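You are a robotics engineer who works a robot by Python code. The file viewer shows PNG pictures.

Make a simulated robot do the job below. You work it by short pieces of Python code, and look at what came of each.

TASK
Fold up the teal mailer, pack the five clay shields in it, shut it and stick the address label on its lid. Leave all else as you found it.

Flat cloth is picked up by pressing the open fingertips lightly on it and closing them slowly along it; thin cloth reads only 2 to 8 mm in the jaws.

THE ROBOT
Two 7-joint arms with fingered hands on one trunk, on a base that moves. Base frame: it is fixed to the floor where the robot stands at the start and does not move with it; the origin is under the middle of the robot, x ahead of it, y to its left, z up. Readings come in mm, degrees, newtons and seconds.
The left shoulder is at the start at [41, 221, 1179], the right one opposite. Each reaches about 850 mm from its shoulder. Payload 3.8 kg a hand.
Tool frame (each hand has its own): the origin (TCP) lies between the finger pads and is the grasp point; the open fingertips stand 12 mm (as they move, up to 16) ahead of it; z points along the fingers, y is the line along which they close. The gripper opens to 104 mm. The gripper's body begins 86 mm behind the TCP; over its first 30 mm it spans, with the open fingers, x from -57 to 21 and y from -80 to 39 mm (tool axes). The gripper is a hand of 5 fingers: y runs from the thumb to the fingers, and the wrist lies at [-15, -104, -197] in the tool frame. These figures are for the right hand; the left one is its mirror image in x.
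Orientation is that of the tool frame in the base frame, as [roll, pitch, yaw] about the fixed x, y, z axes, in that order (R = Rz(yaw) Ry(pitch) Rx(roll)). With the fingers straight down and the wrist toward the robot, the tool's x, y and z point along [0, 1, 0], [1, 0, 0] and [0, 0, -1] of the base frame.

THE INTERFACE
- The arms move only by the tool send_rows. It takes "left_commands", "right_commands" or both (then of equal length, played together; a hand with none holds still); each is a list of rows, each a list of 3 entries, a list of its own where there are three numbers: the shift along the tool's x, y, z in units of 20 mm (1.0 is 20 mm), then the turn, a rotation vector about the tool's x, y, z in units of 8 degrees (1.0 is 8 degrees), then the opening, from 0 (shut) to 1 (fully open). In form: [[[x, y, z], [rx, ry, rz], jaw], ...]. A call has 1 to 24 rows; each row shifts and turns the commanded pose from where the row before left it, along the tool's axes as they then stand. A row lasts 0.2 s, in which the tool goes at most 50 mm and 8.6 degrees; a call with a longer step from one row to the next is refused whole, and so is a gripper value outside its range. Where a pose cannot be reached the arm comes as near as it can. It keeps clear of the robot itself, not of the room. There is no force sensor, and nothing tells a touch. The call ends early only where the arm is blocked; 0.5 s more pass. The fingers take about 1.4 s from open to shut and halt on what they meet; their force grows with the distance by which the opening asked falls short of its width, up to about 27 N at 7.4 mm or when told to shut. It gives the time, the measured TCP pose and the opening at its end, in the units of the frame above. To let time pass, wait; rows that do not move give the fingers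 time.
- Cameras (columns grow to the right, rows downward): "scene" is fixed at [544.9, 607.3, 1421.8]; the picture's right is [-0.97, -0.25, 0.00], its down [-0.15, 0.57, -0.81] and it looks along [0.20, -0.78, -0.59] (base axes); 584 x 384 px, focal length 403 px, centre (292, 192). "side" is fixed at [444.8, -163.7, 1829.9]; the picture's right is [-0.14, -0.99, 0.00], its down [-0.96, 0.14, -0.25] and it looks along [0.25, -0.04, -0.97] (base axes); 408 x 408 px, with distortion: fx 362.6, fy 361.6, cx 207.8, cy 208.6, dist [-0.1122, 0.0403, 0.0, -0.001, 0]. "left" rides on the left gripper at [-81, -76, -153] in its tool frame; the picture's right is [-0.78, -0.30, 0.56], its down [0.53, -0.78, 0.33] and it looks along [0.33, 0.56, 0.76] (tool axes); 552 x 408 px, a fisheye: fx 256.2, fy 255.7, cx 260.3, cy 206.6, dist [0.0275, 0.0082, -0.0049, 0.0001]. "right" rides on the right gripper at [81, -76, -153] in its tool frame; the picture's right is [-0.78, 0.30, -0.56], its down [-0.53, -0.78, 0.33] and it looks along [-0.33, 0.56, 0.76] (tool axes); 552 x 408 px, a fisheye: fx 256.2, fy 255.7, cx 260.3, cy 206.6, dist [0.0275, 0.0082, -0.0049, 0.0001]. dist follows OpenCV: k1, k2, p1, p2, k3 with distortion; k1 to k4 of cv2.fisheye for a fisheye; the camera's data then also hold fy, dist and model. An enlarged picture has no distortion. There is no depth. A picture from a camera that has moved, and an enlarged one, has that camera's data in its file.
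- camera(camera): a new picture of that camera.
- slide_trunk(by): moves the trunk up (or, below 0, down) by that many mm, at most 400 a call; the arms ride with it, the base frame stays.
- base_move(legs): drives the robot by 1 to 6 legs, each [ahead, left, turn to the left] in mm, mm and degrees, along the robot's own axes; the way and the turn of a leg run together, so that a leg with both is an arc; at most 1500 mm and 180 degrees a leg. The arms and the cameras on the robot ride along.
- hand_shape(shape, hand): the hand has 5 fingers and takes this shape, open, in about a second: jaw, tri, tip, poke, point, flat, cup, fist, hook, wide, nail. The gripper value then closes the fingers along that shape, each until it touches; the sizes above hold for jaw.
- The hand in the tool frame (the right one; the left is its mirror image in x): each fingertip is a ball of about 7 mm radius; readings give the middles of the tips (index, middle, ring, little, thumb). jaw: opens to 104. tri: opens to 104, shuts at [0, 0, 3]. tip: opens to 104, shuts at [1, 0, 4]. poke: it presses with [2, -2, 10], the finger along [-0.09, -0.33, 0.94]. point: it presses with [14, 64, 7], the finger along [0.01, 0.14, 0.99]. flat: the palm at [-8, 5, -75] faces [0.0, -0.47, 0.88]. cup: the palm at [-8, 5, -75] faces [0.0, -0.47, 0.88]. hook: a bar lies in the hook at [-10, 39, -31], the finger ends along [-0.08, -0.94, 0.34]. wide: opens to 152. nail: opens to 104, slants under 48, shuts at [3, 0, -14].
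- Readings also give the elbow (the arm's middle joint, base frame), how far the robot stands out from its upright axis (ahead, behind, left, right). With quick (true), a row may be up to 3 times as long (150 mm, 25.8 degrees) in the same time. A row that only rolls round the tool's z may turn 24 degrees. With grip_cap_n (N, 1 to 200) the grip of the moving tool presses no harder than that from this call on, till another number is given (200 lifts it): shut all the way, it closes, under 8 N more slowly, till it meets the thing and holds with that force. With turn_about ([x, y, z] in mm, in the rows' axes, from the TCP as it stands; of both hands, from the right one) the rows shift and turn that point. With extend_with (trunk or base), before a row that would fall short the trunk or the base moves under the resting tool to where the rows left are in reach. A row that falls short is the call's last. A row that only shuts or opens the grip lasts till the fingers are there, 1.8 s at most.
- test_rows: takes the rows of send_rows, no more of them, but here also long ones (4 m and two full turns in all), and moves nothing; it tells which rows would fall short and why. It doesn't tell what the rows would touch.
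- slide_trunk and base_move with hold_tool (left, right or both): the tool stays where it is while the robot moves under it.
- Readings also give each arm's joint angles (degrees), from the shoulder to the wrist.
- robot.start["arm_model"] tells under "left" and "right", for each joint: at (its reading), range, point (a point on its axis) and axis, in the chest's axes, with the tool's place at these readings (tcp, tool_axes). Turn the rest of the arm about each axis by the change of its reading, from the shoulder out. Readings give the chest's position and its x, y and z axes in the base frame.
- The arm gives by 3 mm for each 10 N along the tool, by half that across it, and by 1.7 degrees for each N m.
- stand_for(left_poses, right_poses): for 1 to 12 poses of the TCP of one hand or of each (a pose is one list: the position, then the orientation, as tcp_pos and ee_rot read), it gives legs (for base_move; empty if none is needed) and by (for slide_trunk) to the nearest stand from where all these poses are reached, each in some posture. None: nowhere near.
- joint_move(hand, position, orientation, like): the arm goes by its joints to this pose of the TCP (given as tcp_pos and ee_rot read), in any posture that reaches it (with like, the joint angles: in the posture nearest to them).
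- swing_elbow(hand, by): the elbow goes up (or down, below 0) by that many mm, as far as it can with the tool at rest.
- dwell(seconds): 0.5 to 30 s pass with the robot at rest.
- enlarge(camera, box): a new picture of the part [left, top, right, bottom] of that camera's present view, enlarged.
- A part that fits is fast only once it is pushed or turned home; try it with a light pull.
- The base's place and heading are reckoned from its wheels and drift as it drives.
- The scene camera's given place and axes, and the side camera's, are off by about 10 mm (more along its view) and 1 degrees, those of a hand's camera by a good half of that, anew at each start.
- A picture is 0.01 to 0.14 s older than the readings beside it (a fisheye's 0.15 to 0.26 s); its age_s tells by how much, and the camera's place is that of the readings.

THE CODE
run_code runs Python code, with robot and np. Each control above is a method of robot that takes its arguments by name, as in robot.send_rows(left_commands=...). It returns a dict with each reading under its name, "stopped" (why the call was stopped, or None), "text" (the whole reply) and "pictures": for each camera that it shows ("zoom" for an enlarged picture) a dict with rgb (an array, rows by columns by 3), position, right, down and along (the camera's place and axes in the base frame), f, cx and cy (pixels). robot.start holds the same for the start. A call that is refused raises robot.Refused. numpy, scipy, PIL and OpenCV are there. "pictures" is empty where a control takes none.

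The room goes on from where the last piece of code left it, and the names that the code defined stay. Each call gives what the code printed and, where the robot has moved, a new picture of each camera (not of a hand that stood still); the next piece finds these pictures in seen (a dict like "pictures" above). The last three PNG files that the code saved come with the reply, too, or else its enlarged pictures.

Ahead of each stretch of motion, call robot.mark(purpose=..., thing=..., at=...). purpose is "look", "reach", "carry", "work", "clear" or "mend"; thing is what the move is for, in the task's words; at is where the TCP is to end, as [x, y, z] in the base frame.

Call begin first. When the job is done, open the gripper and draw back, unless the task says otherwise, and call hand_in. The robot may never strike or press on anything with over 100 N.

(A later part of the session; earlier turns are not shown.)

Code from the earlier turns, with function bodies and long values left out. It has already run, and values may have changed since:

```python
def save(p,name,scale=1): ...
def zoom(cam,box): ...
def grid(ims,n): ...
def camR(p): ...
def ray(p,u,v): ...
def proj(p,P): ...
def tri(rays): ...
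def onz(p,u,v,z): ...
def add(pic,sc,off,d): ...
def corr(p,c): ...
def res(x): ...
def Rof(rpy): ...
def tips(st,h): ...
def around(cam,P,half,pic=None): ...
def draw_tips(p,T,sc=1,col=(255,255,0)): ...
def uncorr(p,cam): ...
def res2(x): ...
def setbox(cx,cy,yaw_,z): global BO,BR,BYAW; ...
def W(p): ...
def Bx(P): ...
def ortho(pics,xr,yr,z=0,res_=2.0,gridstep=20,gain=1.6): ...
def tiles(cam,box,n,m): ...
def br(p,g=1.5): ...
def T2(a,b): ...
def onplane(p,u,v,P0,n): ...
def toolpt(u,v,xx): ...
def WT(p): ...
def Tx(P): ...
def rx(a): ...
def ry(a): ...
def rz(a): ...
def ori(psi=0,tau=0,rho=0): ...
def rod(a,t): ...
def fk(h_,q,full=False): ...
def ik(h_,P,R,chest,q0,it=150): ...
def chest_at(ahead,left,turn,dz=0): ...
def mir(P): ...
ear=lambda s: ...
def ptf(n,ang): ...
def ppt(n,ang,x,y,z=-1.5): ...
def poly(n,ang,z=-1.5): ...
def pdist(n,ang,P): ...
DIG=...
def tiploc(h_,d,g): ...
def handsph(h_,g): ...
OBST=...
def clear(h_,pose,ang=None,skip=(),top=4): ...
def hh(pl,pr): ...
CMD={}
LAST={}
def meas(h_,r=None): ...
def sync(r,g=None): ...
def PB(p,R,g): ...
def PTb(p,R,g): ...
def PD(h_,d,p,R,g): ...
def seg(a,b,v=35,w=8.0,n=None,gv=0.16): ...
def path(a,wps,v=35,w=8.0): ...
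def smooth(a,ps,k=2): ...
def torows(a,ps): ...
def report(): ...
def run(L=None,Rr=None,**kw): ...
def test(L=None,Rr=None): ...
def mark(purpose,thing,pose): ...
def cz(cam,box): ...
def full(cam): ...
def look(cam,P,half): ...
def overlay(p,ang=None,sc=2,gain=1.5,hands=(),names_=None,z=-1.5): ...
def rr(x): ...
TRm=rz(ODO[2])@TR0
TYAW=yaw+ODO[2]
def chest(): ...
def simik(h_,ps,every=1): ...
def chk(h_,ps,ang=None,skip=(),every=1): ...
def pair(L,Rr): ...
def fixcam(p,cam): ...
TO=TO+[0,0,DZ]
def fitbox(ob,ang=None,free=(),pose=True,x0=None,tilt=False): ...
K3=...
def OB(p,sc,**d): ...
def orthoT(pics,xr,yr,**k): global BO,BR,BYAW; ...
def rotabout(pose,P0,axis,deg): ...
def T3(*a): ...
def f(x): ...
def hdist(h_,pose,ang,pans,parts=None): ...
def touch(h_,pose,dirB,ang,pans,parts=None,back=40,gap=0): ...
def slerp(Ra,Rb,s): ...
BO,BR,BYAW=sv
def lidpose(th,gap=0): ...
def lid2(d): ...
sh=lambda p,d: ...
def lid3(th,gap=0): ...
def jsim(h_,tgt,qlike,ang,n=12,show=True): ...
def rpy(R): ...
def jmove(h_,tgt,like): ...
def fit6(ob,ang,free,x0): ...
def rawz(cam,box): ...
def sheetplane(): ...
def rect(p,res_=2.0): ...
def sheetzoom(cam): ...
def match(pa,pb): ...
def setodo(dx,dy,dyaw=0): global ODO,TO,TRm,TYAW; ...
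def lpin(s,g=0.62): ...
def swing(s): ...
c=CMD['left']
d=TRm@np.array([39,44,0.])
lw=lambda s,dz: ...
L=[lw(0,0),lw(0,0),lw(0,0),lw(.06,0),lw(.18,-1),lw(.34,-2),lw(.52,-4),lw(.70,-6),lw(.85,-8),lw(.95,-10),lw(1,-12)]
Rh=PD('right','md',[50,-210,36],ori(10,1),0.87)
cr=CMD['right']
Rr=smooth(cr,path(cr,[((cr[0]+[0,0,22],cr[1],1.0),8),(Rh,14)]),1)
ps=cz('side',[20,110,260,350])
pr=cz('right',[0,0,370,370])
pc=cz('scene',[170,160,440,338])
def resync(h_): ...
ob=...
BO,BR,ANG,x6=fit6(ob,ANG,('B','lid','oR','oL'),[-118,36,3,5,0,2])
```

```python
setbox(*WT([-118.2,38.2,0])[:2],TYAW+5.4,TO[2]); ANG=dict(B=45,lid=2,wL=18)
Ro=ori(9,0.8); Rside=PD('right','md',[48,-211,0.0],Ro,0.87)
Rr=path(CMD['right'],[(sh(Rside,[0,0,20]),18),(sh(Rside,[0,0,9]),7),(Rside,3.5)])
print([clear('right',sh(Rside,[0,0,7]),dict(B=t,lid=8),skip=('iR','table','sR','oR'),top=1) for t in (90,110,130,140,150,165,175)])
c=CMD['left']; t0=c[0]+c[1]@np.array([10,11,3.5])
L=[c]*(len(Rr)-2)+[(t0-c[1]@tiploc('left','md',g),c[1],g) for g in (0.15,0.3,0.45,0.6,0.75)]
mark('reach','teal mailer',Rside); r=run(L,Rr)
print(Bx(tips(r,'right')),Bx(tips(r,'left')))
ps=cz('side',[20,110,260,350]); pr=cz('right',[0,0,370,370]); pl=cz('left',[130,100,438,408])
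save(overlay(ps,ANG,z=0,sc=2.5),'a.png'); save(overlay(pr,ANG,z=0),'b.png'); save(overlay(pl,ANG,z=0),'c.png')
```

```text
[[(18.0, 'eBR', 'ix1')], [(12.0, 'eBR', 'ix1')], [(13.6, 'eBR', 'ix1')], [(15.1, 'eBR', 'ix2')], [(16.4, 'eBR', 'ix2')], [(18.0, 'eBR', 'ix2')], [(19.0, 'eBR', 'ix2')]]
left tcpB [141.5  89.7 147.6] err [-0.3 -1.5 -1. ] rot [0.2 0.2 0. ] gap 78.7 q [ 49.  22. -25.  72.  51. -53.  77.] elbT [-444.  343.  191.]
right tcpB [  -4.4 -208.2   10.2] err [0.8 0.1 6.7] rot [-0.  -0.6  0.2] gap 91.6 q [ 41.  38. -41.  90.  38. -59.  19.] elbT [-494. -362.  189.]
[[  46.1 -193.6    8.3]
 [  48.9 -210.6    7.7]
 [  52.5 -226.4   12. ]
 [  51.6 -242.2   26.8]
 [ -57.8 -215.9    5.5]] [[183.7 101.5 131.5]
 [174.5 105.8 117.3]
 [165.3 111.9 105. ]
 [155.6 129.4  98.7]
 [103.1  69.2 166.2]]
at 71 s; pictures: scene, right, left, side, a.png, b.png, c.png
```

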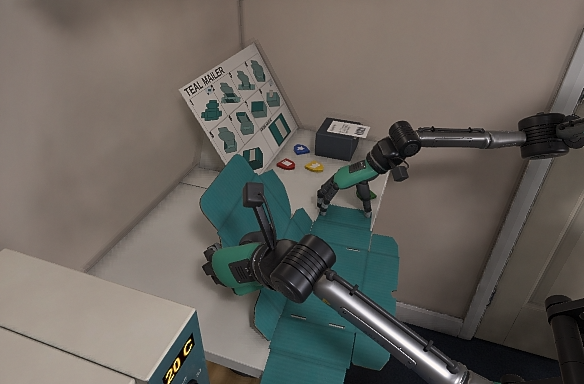

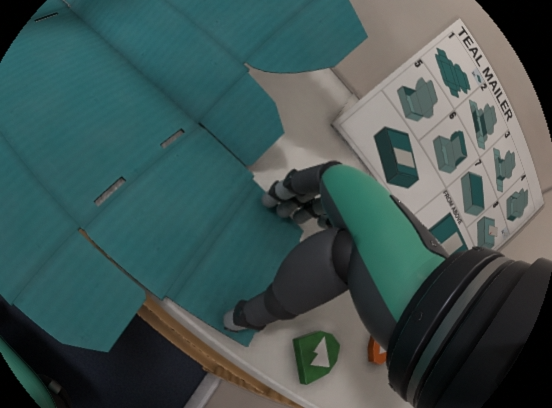

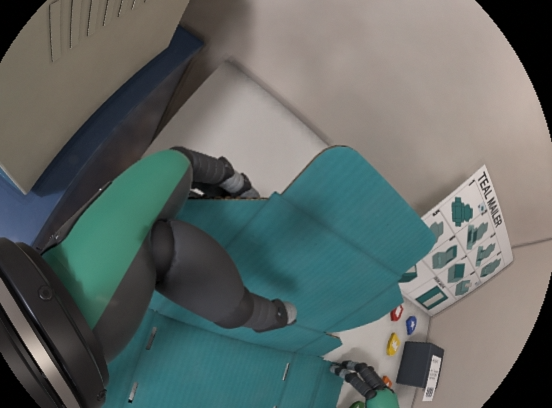

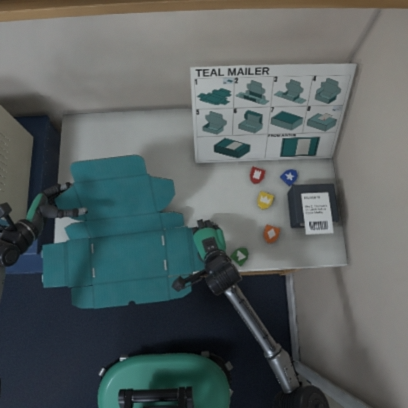

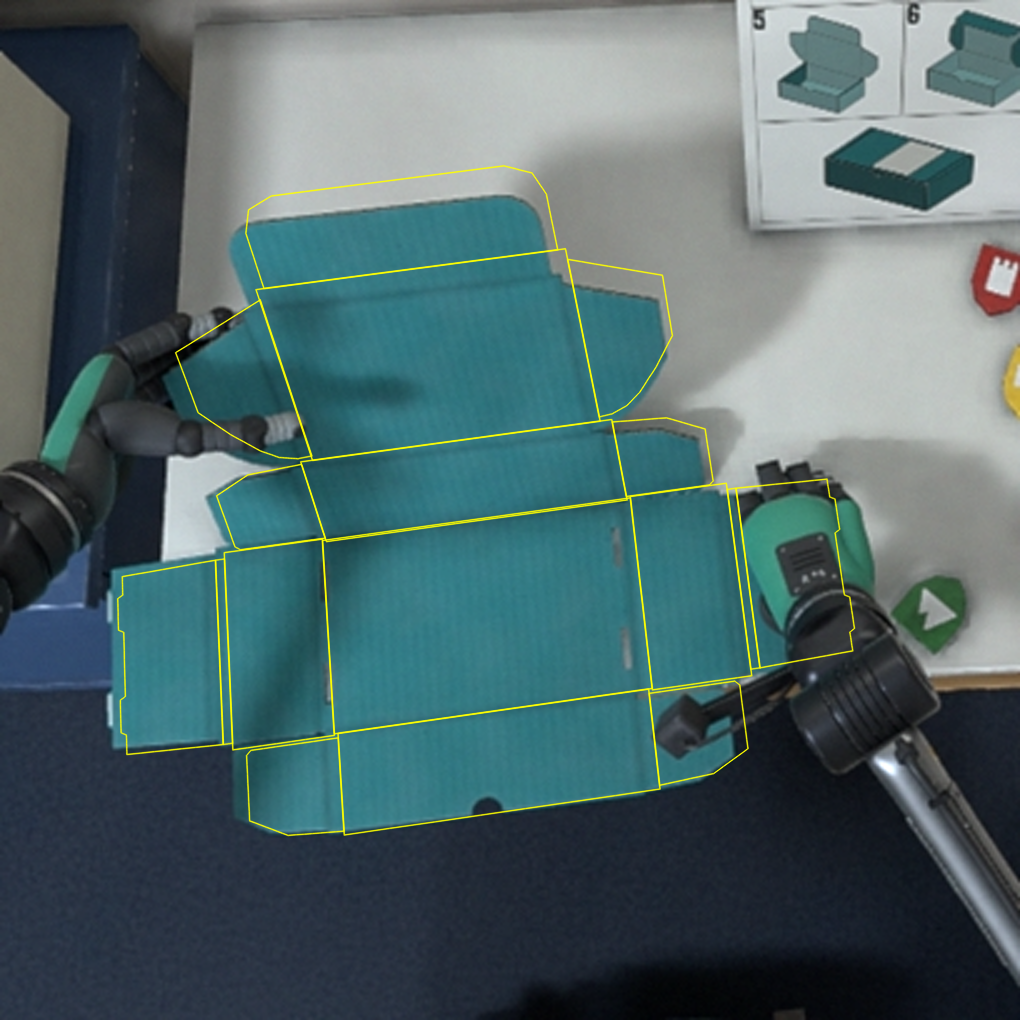

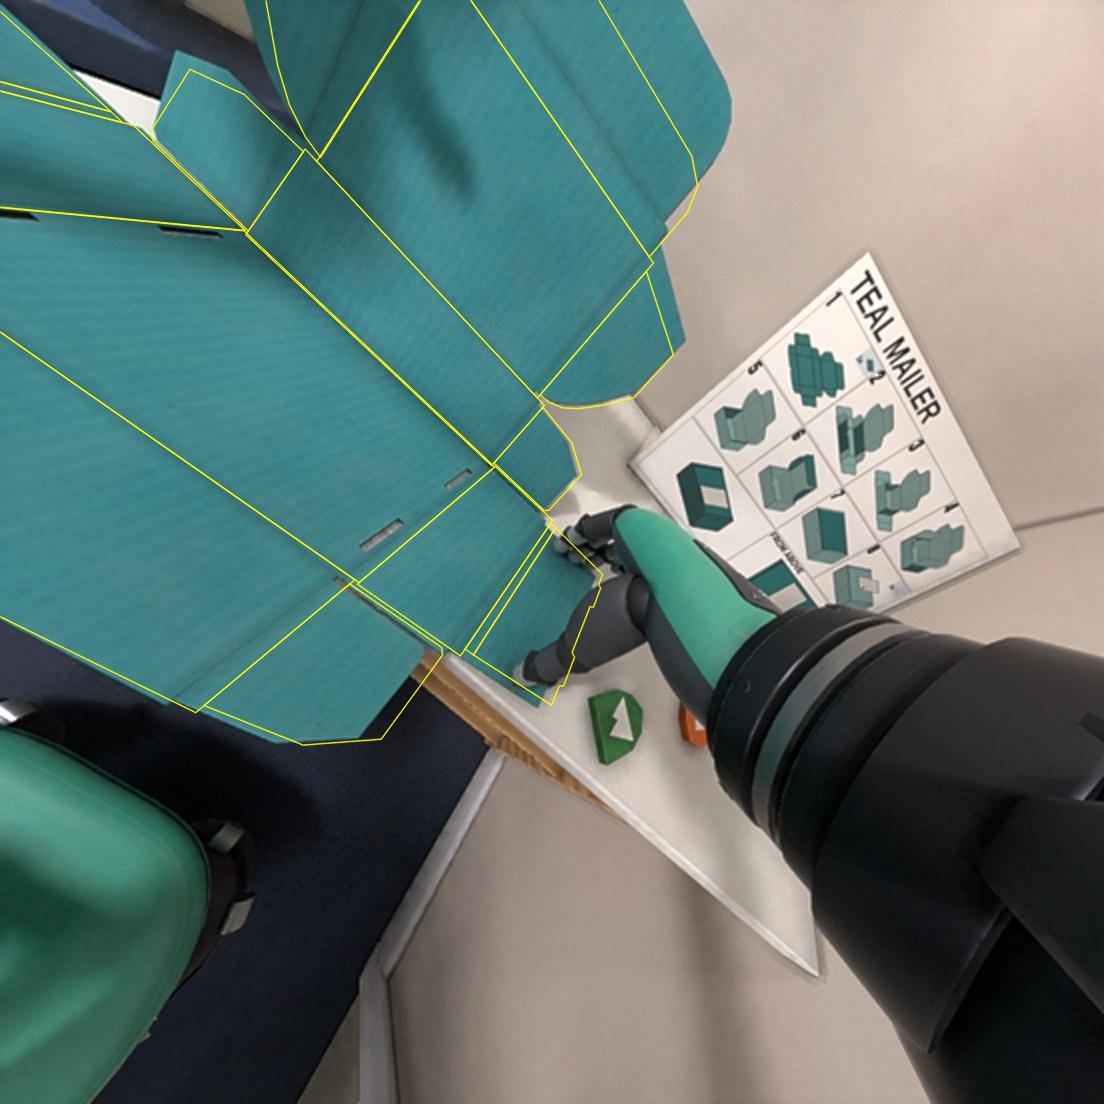

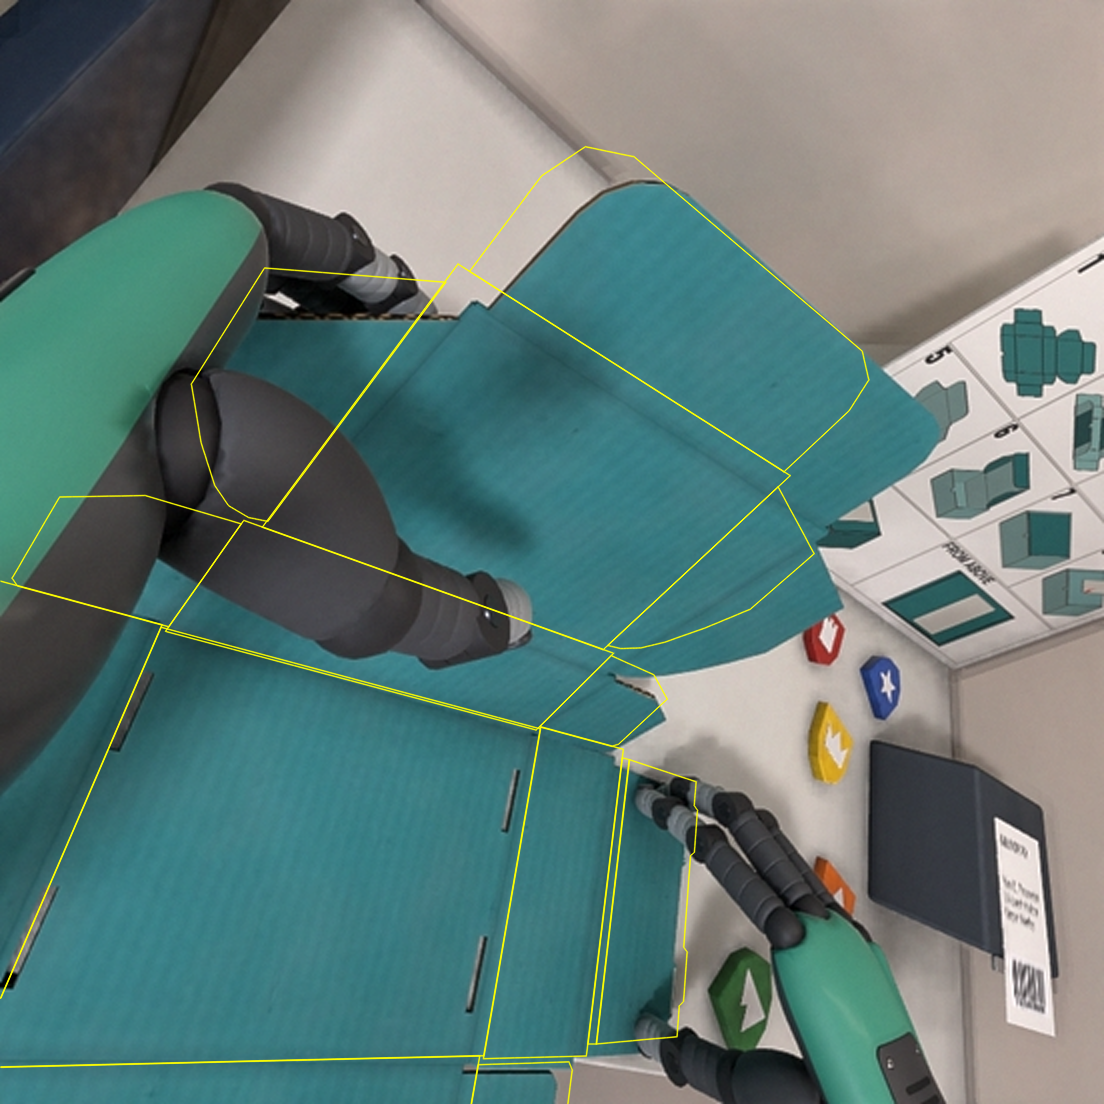

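```python
ob=OB(ps,2.5,iLB=(111,571),iLF=(114,747),eLF=(236,817),eRF=(737,755),sRB=(617,546),sRF=(627,648),eLB=(207,495),eRB=(698,437),wR=(658,298),lidR=(561,273))+OB(pr,2,sRB=(458,478),sRF=(382,534),sLB=(191,232),iRF=(539,708),eRF=(357,739),eLB=(178,51),wR=(685,341),lidR=(667,231))+OB(pl,2,sLB=(132,712),sLF=(31,937),sRB=(511,800),sRF=(477,974),lidL=(470,304),wR=(839,605),eRB=(666,718))
x,ANG=fitbox(ob,dict(B=52,lid=2,wL=18),free=('B','lid')); setbox(x[0],x[1],x[2],TO[2])
print(Bx(tips(LAST['r'],'right')))
c=CMD['left']; Rc=BR.T@c[1]; tc=(Bx(c[0]+c[1]@tiploc('left','md',c[2]))-ptf('lid',ANG)[1])@ptf('lid',ANG)[0]; print(tc)
def lid4(th):
    R=ori(np.interp(th,[70,110,170],[5,-3,-20]),0,np.interp(th,[70,110,170],[-74,-62,-42]))
    s=np.clip((th-ANG['B'])/45,0,1); R=slerp(Rc,R,s)
    a={'B':th,'wL':20,'lid':np.interp(th,[50,80,160,175],[2,8,8,2])}; n=ptf('lid',a)[0][:,2]
    xx=np.interp(th,[55,100,165],[tc[0],205,200]); g=np.interp(th,[55,90],[c[2],1.0])
    return touch('left',PD('left','md',ppt('lid',a,xx,np.interp(th,[55,110,165],[tc[1],100,90]),-12),R,g),n,a,['wL','lid'],('ix','md','rg','lt'),back=30),a
Rm=(*meas('right'),0.87)
for th in (56,65,80,95,110,130,150,165,172):
    p,a=lid4(th); Rw,tw=ptf('lid',a)
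    print(th,[np.round((Bx(p[0]+p[1]@tiploc('left',d,p[2]))-tw)@Rw) for d in ('ix','rg','th')],clear('left',p,a,top=3),clear('right',Rm,a,skip=('iR','table','sR','oR'),top=1))
L2=[lid4(t)[0] for t in (55,59,65,72,79,86,93,100,107,114,120)]; L3=[lid4(t)[0] for t in (125,132,139,146,152,157,162,166,169)]
test(L2+L3)
```

```text
centre T [-119.1   44.2   -0. ] yawT 4.12 pitch 0.0 {'B': 51.2, 'lid': 4.3} res [ 3.1 -0.5  1.2  0.9  0.4  0.3 -0.6  1.1  1.5  1.3  0.8  0.5  1.4  1.1  1.8  2.1  1.7  1.   0.6  0.8  0.5 -1.1 -0.2 -1.  -1.6 -2.9  0.5  0.4  0.1  0.5  0.4
  0.2  0.7 -1.1  0.6 -1.6 -0.9 -1.6 -1.3 -0.7  0.2 -0.8 -0.1 -0.4 -0.3 -3.1  1.4 -2.9  0.2 -1.6]
[[  50.9 -198.6    8.3]
 [  54.1 -215.4    7.7]
 [  58.  -231.2   12. ]
 [  57.5 -247.    26.8]
 [ -52.5 -223.1    5.5]]
[226.3 104.5 -16. ]
56 [array([243., 101., -21.]), array([211., 112., -22.]), array([227.,  71.,  65.])] [(0.0, 'wL', 'lt0'), (11.3, 'lid', 'ix2'), (22.0, 'tk', 'ix2')] [(27.8, 'eBR', 'ix2')]
65 [array([238., 100., -23.]), array([206., 112., -21.]), array([230.,  73.,  72.])] [(0.1, 'wL', 'lt0'), (13.1, 'lid', 'ix2'), (25.8, 'tk', 'ix2')] [(25.9, 'eBR', 'ix1')]
80 [array([231.,  99., -22.]), array([200., 112., -17.]), array([239.,  81.,  87.])] [(0.1, 'wL', 'lt0'), (10.2, 'lid', 'md2'), (30.4, 'tk', 'ix2')] [(21.8, 'eBR', 'ix1')]
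95 [array([223.,  96., -13.]), array([194., 112.,  -7.]), array([246.,  97., 102.])] [(0.1, 'wL', 'lt1'), (0.5, 'lid', 'md2'), (31.9, 'tk', 'ix2')] [(18.2, 'eBR', 'ix1')]
110 [array([218.,  94., -18.]), array([192., 111.,  -6.]), array([269., 103.,  89.])] [(0.0, 'wL', 'rg2'), (0.9, 'lid', 'md2'), (38.5, 'tk', 'ix2')] [(16.5, 'eBR', 'ix1')]
130 [array([214.,  88., -24.]), array([193., 109.,  -7.]), array([297., 110.,  57.])] [(0.1, 'wL', 'rg2'), (3.5, 'lid', 'md2'), (44.0, 'tk', 'th1')] [(19.2, 'eBR', 'ix2')]
150 [array([209.,  83., -27.]), array([193., 106.,  -8.]), array([312., 116.,  19.])] [(0.1, 'wL', 'rg2'), (1.8, 'lid', 'rg2'), (23.8, 'tk', 'th2')] [(21.6, 'eBR', 'ix2')]
165 [array([206.,  80., -28.]), array([193., 104.,  -8.]), array([314., 121.,  -7.])] [(0.1, 'wL', 'rg2'), (0.7, 'lid', 'rg2'), (22.5, 'tk', 'th2')] [(22.9, 'eBR', 'ix2')]
172 [array([205.,  79., -28.]), array([193., 104.,  -8.]), array([314., 124., -16.])] [(0.1, 'wL', 'rg2'), (0.7, 'lid', 'rg2'), (12.6, 'base', 'rg2')] [(23.4, 'eBR', 'ix2')]
left 20 every row is in reach
left fingertips at the last pose, as now bent (base frame): [[522.0, 117.0, 849.0], [527.0, 129.0, 838.0], [532.0, 142.0, 829.0], [540.0, 162.0, 830.0], [437.0, 155.0, 846.0]]
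at 71 s; pictures: scene, side
```

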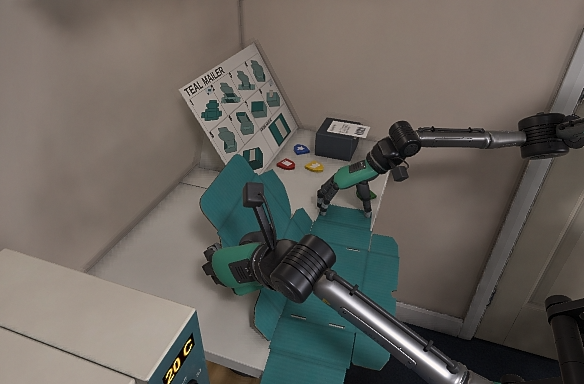

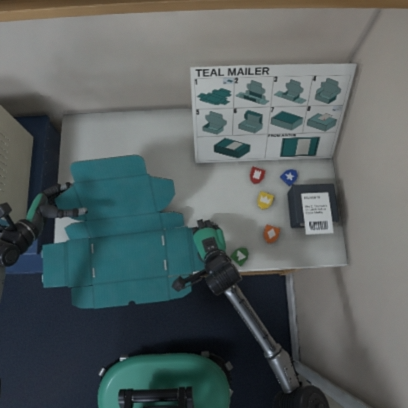

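```python
L2=[lid4(t)[0] for t in (56,61,67,73,79,85,91,97,103,108,112)]
mark('work','teal mailer',L3[-1]); r=run(path(CMD['left'],L2,v=30))
A_=dict(B=112,lid=8,wL=20)
ps=cz('side',[20,130,260,370]); pr=cz('right',[0,0,370,370])
save(overlay(ps,A_,z=0,sc=2.5),'a.png'); save(overlay(pr,A_,z=0),'b.png')
```

```text
left tcpB [-44.8 101.4 138. ] err [-1.  -0.4  0.3] rot [ 0.  -0.   0.3] gap 97.2 q [ 18.  44. -17. 108.  80. -42.  36.] elbT [-578.  437.  168.]
right tcpB [   0.2 -214.5   10.4] err [ 0.3 -0.1  6.9] rot [-0.2 -0.   0.2] gap 88.6 q [ 42.  38. -41.  90.  38. -60.  19.] elbT [-493. -362.  191.]
at 74 s; pictures: scene, left, side, a.png, b.png
```

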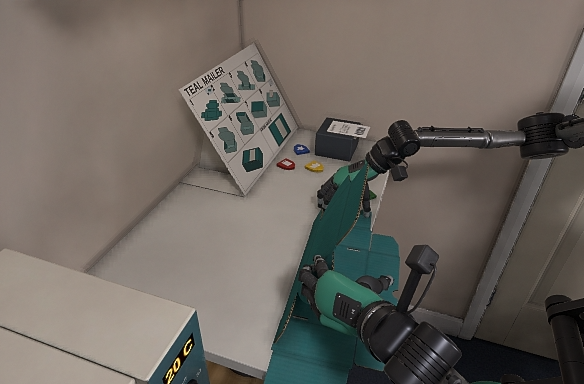

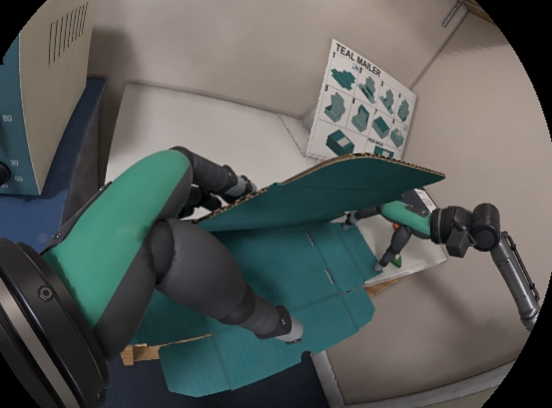

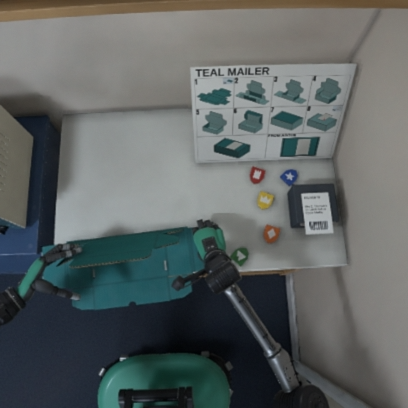

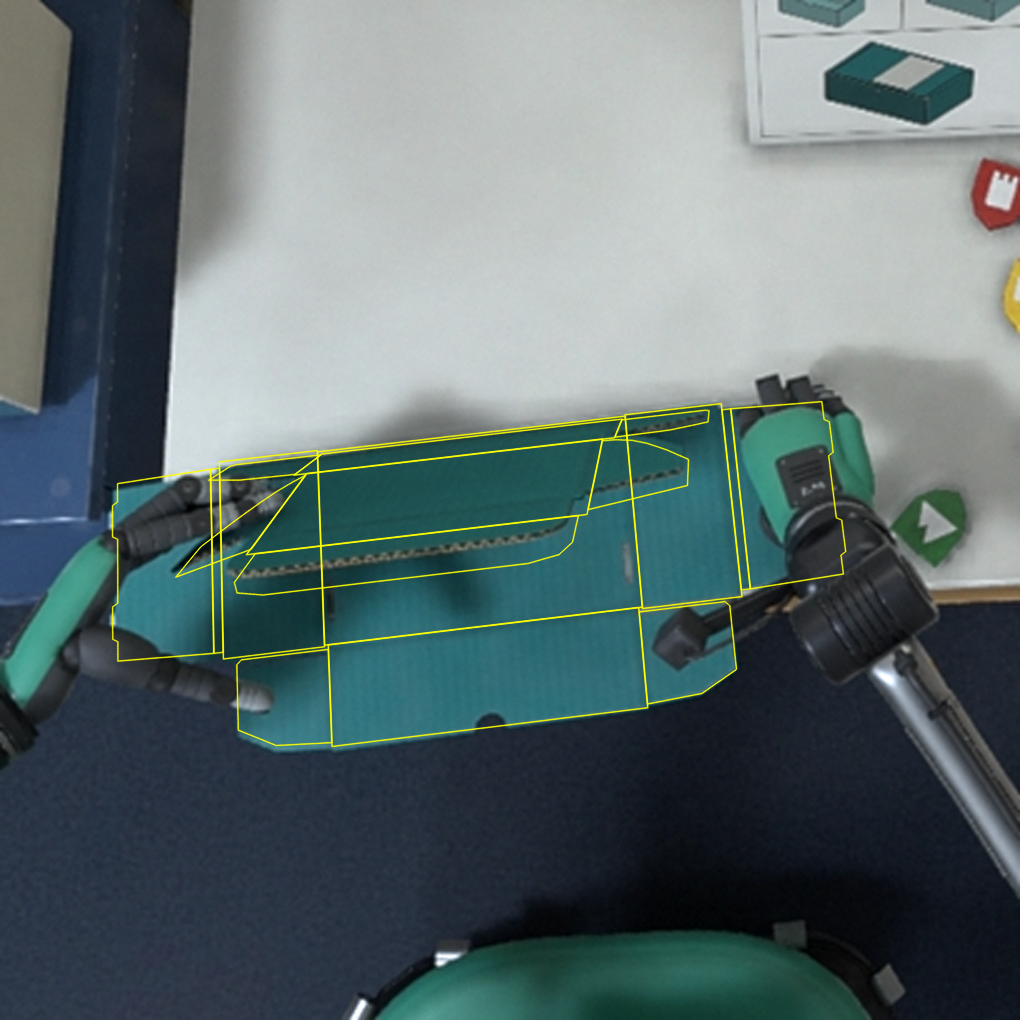

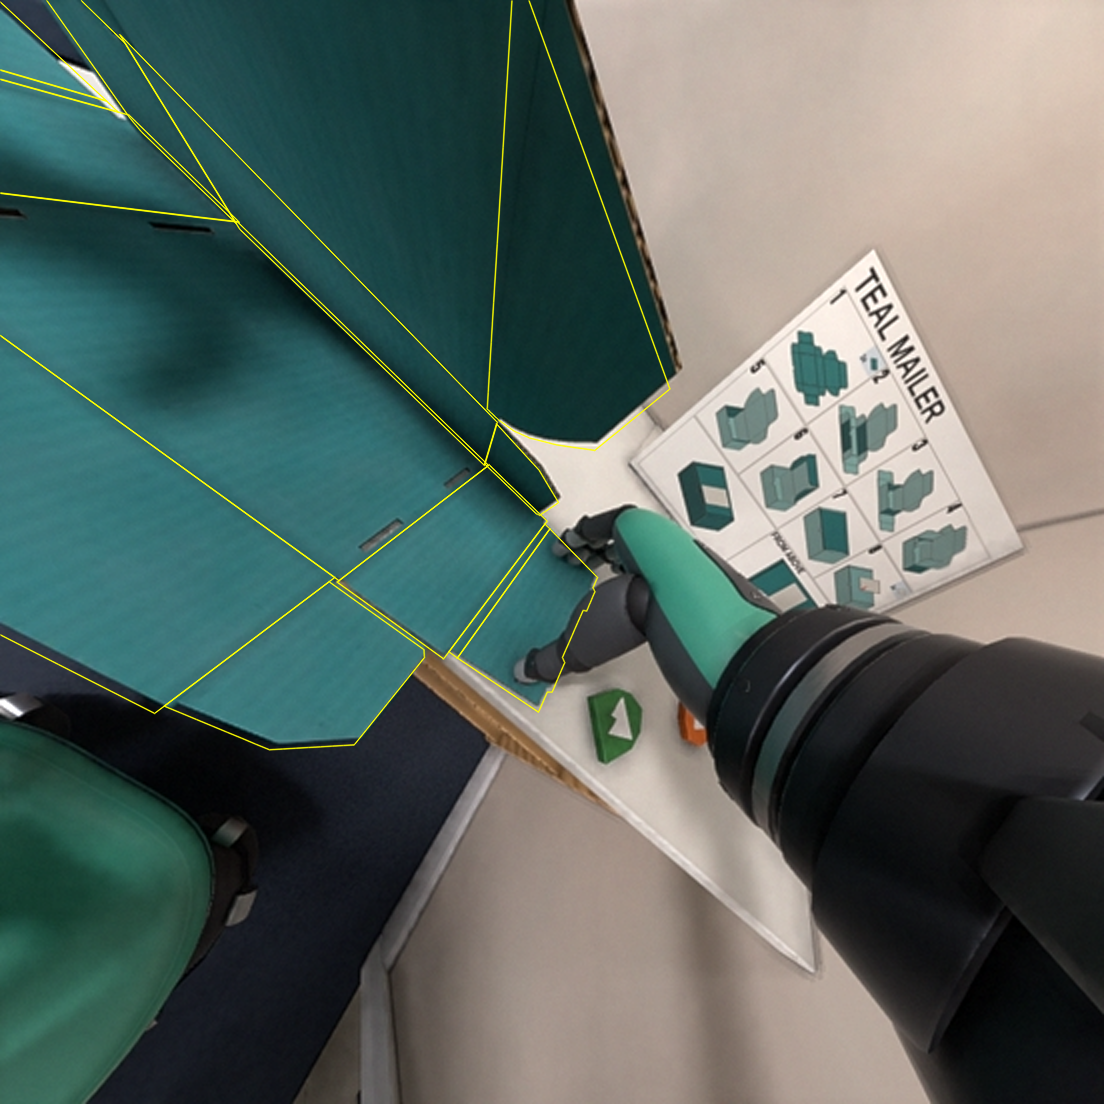

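```python
ps=full('scene'); pd_=full('side')
save(ps,'a.png',2); save(pd_,'b.png',2)
```

```text
at 74 s; pictures: a.png, b.png
```

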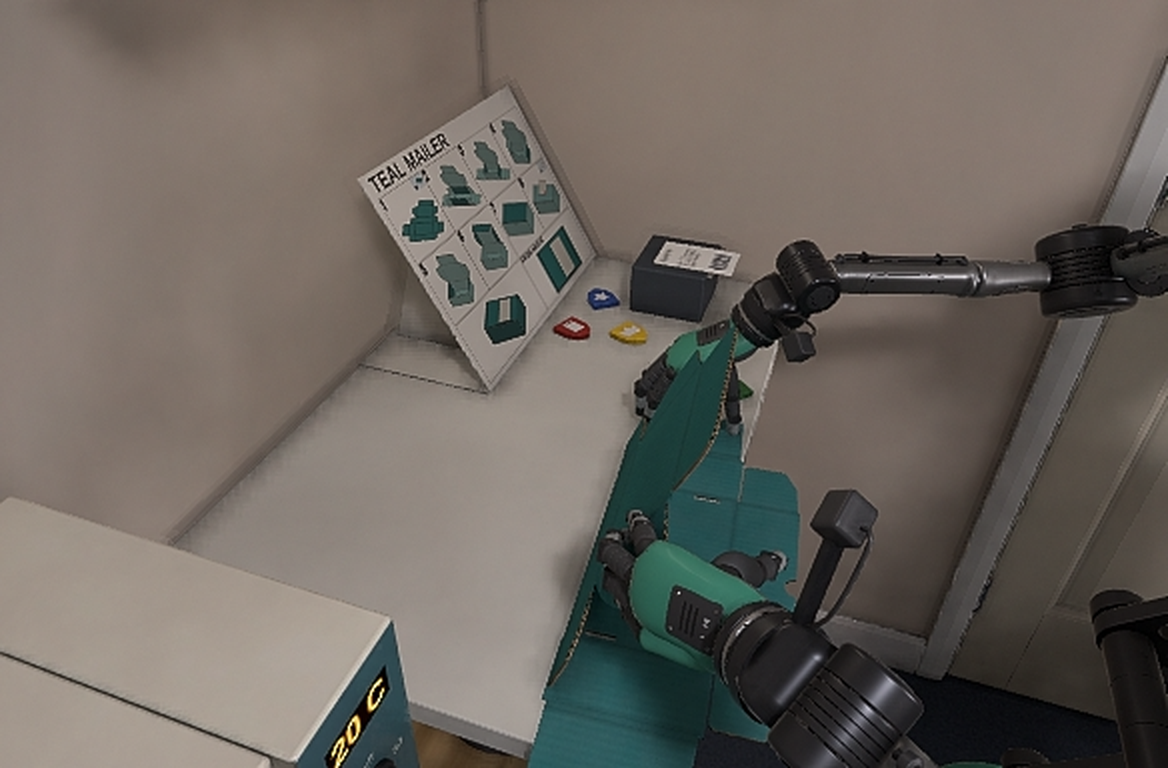

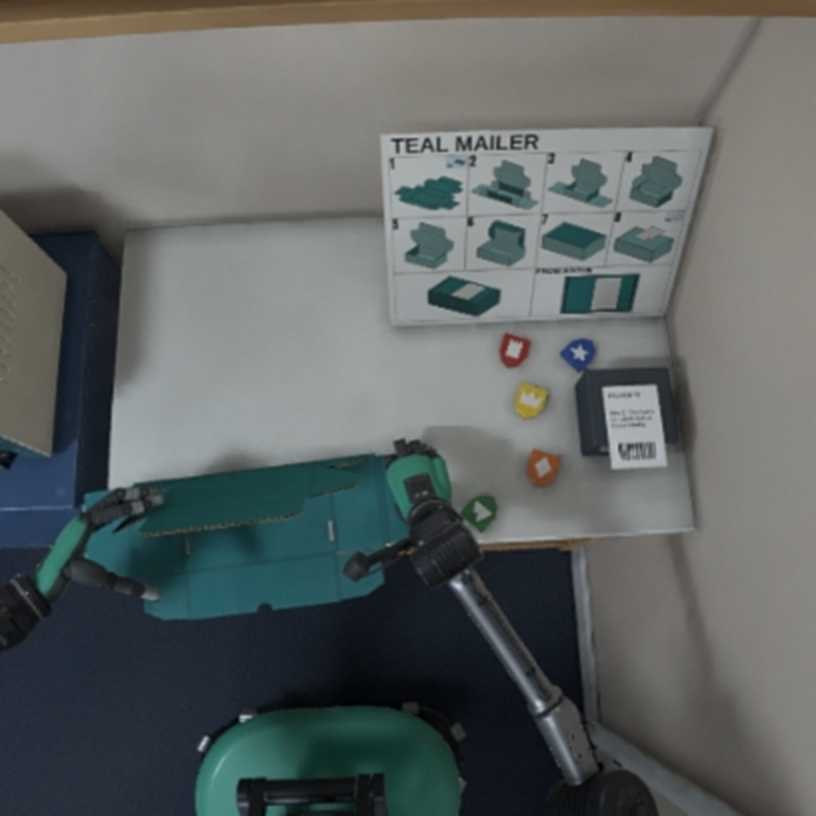

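```python
ths=(118,125,132,139,146,152,157,162,166,169)
LL=[lid4(t) for t in ths]; L=[l[0] for l in LL]
for (p,a),t in zip(LL,ths):
    print(t,np.round(Bx(p[0])),clear('left',p,a,skip=('lid','wL'),top=3), 'lid tip',np.round(ppt('tk',a,325,0)), 'R',round(hdist('right',CMD['right'],a,['lid','wR','tk','eBR','B']),1))
test(L); simik('left',L,3)
print(DIG); print(OBST)
```

```text
118 [-56. 102. 132.] [(41.9, 'tk', 'ix2'), (50.7, 'B', 'rg2'), (52.1, 'eBL', 'lt2')] lid tip [-77.   0. 212.] R 17.2
125 [-69. 102. 123.] [(45.0, 'tk', 'ix2'), (51.0, 'B', 'rg2'), (52.8, 'eBL', 'lt2')] lid tip [-102.    0.  193.] R 17.6
132 [-81. 103. 113.] [(41.6, 'tk', 'th1'), (51.1, 'B', 'rg2'), (53.0, 'eBL', 'rg2')] lid tip [-124.    0.  171.] R 18.2
139 [-92. 103. 102.] [(34.2, 'tk', 'th2'), (51.0, 'B', 'rg2'), (52.3, 'eBL', 'rg1')] lid tip [-144.    0.  146.] R 19.2
146 [-101.  103.   89.] [(27.1, 'tk', 'th2'), (50.3, 'B', 'rg2'), (51.3, 'eBL', 'rg1')] lid tip [-160.    0.  120.] R 19.8
152 [-108.  103.   77.] [(22.3, 'tk', 'th2'), (49.1, 'base', 'rg2'), (49.1, 'oL', 'rg2')] lid tip [-172.    0.   95.] R 20.4
157 [-113.  104.   67.] [(20.2, 'tk', 'th2'), (39.3, 'base', 'rg2'), (39.4, 'oL', 'rg2')] lid tip [-179.    0.   74.] R 20.8
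162 [-117.  104.   57.] [(21.3, 'tk', 'th2'), (29.9, 'base', 'rg2'), (30.1, 'oL', 'rg2')] lid tip [-184.    0.   55.] R 21.2
166 [-118.  104.   50.] [(23.1, 'base', 'rg2'), (23.2, 'tk', 'th2'), (23.4, 'oL', 'rg2')] lid tip [-187.    0.   43.] R 21.5
169 [-120.  105.   44.] [(17.9, 'base', 'rg2'), (18.3, 'oL', 'rg2'), (19.8, 'F', 'rg2')] lid tip [-189.    0.   33.] R 21.8
left 10 every row is in reach
left fingertips at the last pose, as now bent (base frame): [[531.0, 114.0, 849.0], [539.0, 124.0, 838.0], [545.0, 138.0, 829.0], [551.0, 161.0, 833.0], [426.0, 160.0, 847.0]]
0 [ 17.  44. -16. 109.  80. -44.  34.] 0 0 elb [-586.  440.  168.] wr [-283.  321.  219.]
3 [ 13.  46. -16. 112.  79. -47.  29.] 0 0 elb [-601.  448.  171.] wr [-301.  317.  210.]
6 [ 12.  47. -19. 112.  77. -48.  23.] 0 0 elb [-606.  452.  173.] wr [-309.  311.  192.]
9 [ 13.  48. -22. 111.  76. -48.  18.] 0 0 elb [-603.  452.  174.] wr [-308.  307.  180.]
{'ix': ([(13, 33, -80), (10, 57, -46), (9, 63, -19), (6, 58.5, 2.6)], (6, 7, 4)), 'md': ([(-7, 36, -78), (-15, 63, -42), (-15, 65, -16), (-11, 58.8, 4.3)], (-11, 7, 4)), 'rg': ([(-27, 33, -80), (-33, 59, -43), (-33, 64, -18), (-28, 59.5, 0.3)], (-27, 8, 0)), 'lt': ([(-48, 24, -80), (-50, 39, -49), (-49, 50, -31), (-43, 56.7, -19)], (-42, 10, -12)), 'th': ([(3, -30, -90), (2, -42, -54), (-2, -53, -21), (0, -59.3, 2.3)], (0, -8, 3))}
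{'table': ([-175, -575, -40], [347, 264, -3]), 'oven': ([-28, 348, 0], [264, 700, 231]), 'cab': ([-97, 313, -800], [350, 800, -2]), 'disp': ([-58, -535, 0], [73, -424, 92]), 'wallR': ([-1500, -700, -900], [400, -577, 1500]), 'wallB': ([350, -700, -900], [450, 900, 1500])}
at 74 s; pictures: scene, side
```

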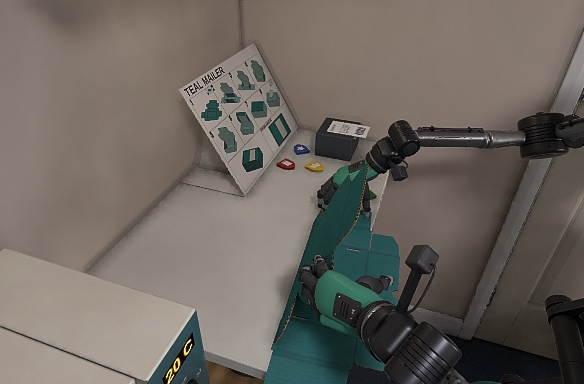

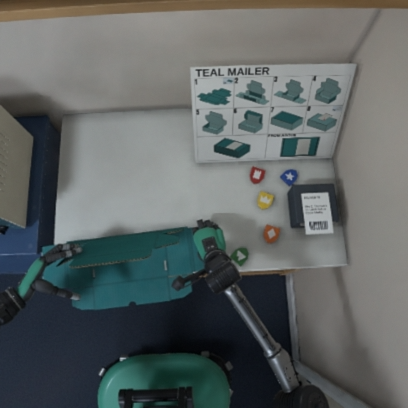

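```python
mark('work','back wall of the teal mailer',L[-1])
r=run(L)
a=dict(LL[-1][1])
p1=look('side',W([-40,0,20]),75); p2=look('scene',W([-40,0,20]),130)
save(overlay(p1,a,1.5,hands=('left','right')),'a.png'); save(overlay(p2,a,1.5,hands=('left','right')),'b.png')
```

```text
left tcpB [-118.2  104.5   47.4] err [ 1.5 -0.4  3.4] rot [-0.  -1.3  0.2] gap 98.0 q [ 13.  49. -23. 112.  77. -46.  19.] elbT [-600.  458.  182.]
right tcpB [   1.  -214.8    9.2] err [ 1.1 -0.4  5.7] rot [-0.2 -0.3  0.5] gap 90.5 q [ 42.  38. -41.  90.  38. -60.  19.] elbT [-493. -362.  191.]
at 77 s; pictures: scene, left, side, a.png, b.png
```

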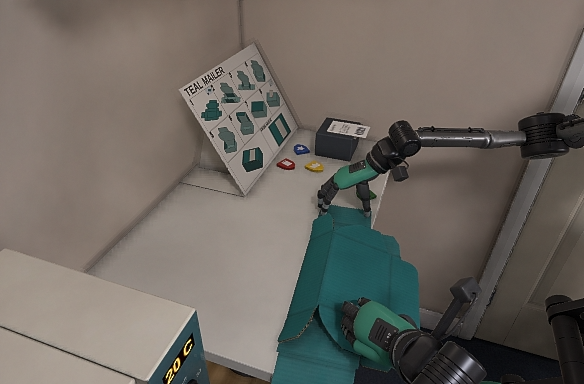

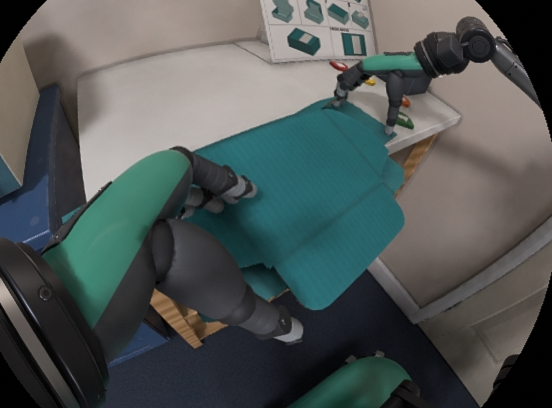

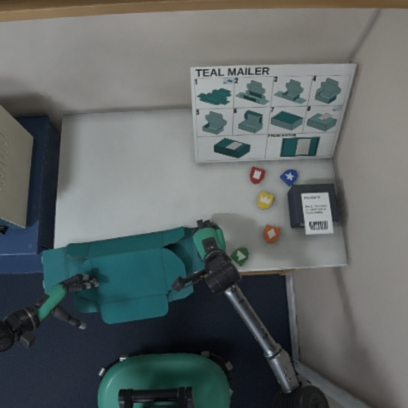

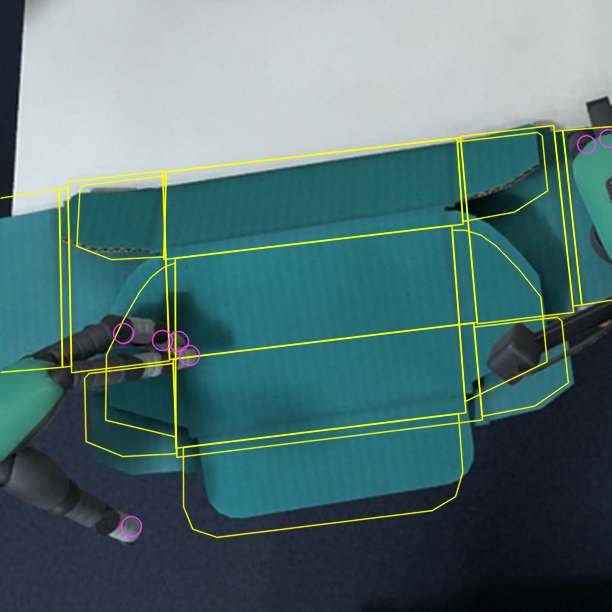

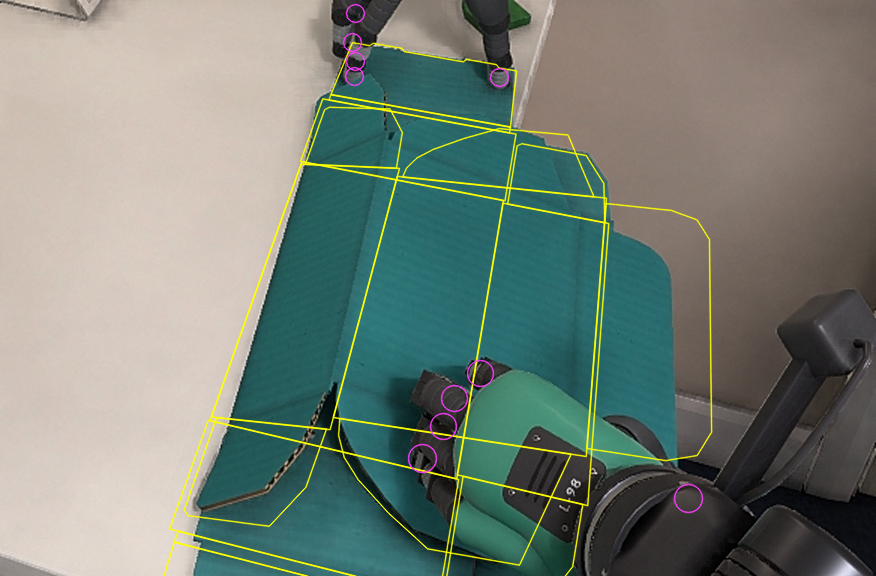

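```python
p1=look('side',W([-40,0,20]),75); p2=look('scene',W([-40,0,20]),130); p3=full('left')
print(p1['rgb'].shape,p2['rgb'].shape)
save(overlay(p1,None,2.5,gain=1.8),'a.png'); save(overlay(p2,None,2,gain=1.8),'b.png'); save(overlay(p3,None,2,gain=1.5),'c.png')
```

```text
(408, 408, 3) (384, 584, 3)
at 77 s; pictures: a.png, b.png, c.png
```

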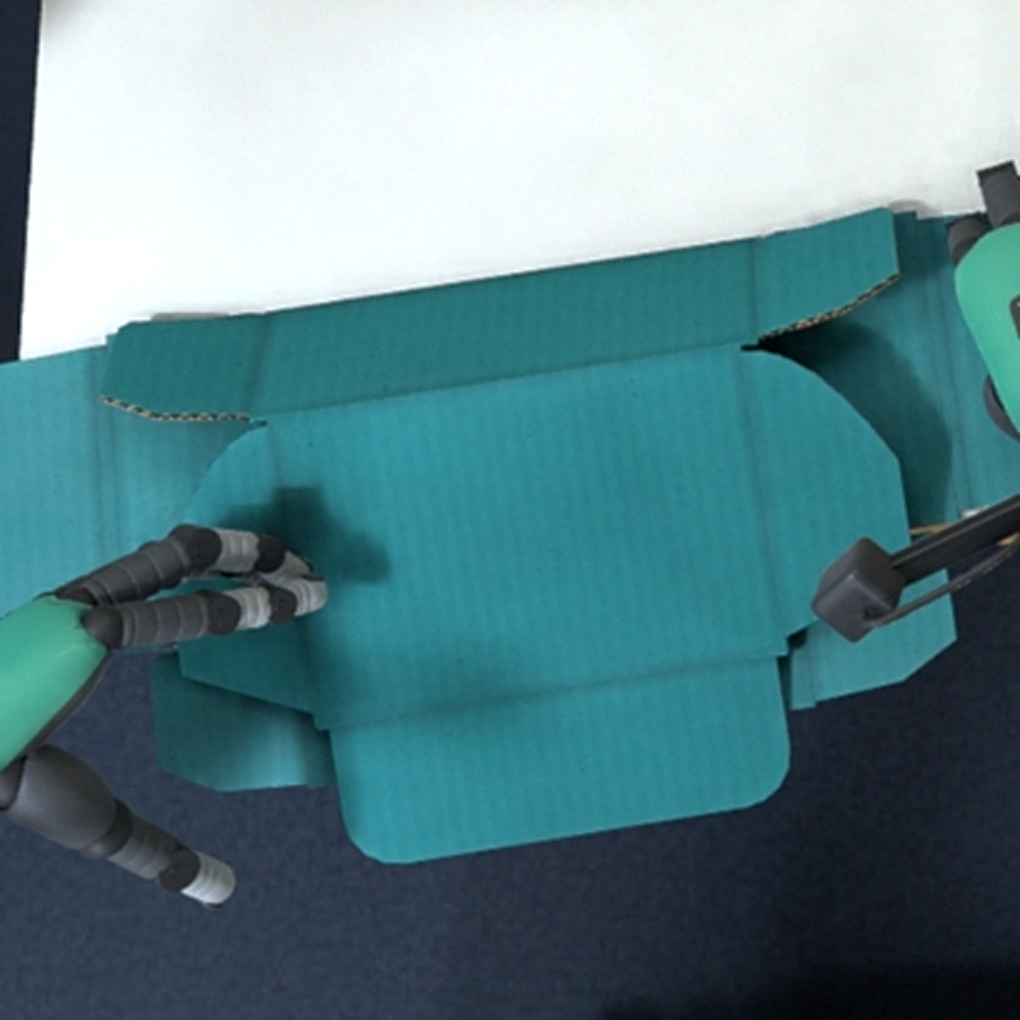

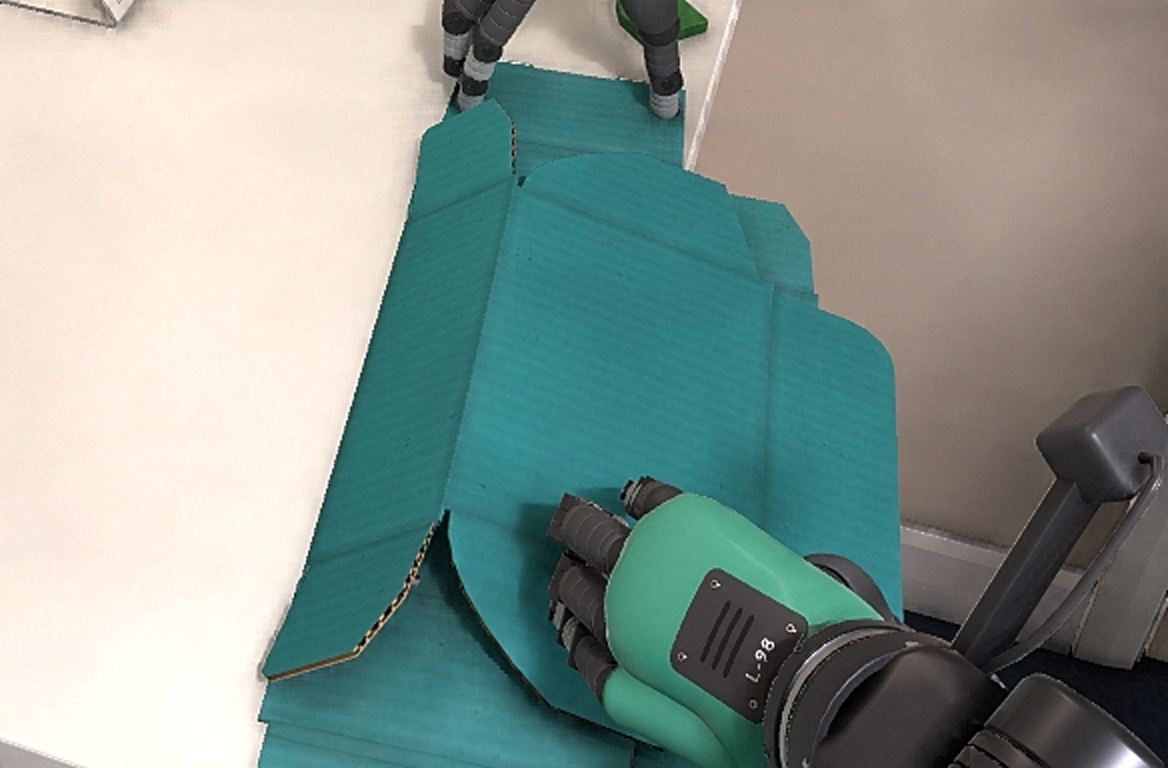

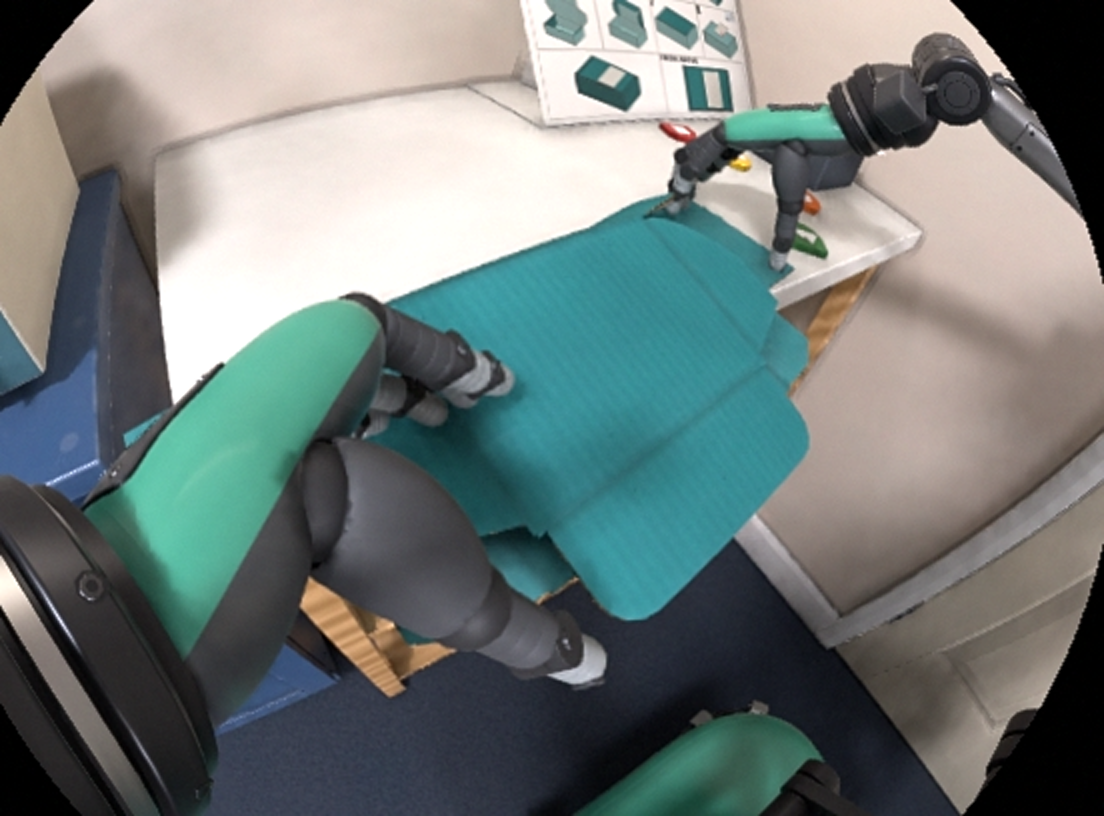

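```python
K3.update(hL=('lid',133.5,98,0),hR=('lid',133.5,-98,0))
ob=OB(p1,2.5,lidL=(316,727),lidR=(785,655),wL=(181,675),eLB=(101,397),eRB=(899,275),eLF=(158,767),eRF=(955,640),fR=(815,706),hL=(268,423),hR=(742,347))+OB(p2,2,eLB=(355,655),eRB=(495,98),wR=(725,184),wR2=(648,153),lidR=(775,285),eRF=(785,204),wL2=(552,706),hL=(447,510),hR=(517,186))
x,A=fitbox(ob,{'B':140,'lid':50,'wL':20},free=('B','lid','wL','F','eFL','wR'))
x2,A2=fitbox(ob,{'B':140,'lid':50,'wL':20},free=('B','lid','wL','F','eFL','wR'),tilt=True)
print(Bx(tips(LAST['r'],'left')))
print([np.round(ppt(n,A,*q),1) for n,q in (('wL',(237,156)),('wL',(192,156)),('lid',(264.5,98)),('tk',(325,71)),('B',(133.5,98)))])
```

```text
centre T [-125.9   43.7    0. ] yawT 6.01 pitch -0.0 {'B': 140.0, 'lid': 54.0, 'wL': 13.4, 'F': -2.1, 'eFL': -3.9, 'wR': -1.4} res [-0.5 -0.4  0.8 -1.1 -0.6 -0.7  2.7  5.9  2.7  6.9 -0.2 -1.   0.6  0.   0.2  0.3  0.5 -4.8 -0.4 -2.8  4.4  5.9  6.   7.2 -0.  -1.1 -4.1 -1.  -1.4 -1.6 -0.3
 -0.2 -1.7 -1.  -4.2 -0.8 -2.7  0.5]
centre T [-124.1   44.4    4.7] yawT 6.0 pitch -3.0 {'B': 141.9, 'lid': 51.0, 'wL': 14.8, 'F': 0.4, 'eFL': -4.9, 'wR': -0.4} res [-0.8  0.1  0.4 -0.5 -0.5 -0.7  0.4  6.   2.1  6.7 -0.6 -3.1 -0.2 -2.  -0.6 -1.7 -1.1 -3.6 -1.1 -1.7  5.1  3.6  6.9  3.8  0.4 -0.3 -3.2 -1.2 -1.  -0.9 -2.2
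 -0.8 -1.3 -1.3 -2.5 -2.5 -0.9 -1.7]
[[ -69.8   79.7   49.4]
 [ -59.2   89.8   38.3]
 [ -56.   102.8   30.1]
 [ -48.6  127.7   34.2]
 [-175.   123.    44.5]]
[array([-81.1, 154.4,   3.2]), array([-37.5, 154.4,  14.1]), array([-111.1,   98. ,    9.6]), array([-169.8,   71. ,   -5.1]), array([16.1, 98. , 41.2])]
at 77 s; pictures: none, as the robot has not moved
```

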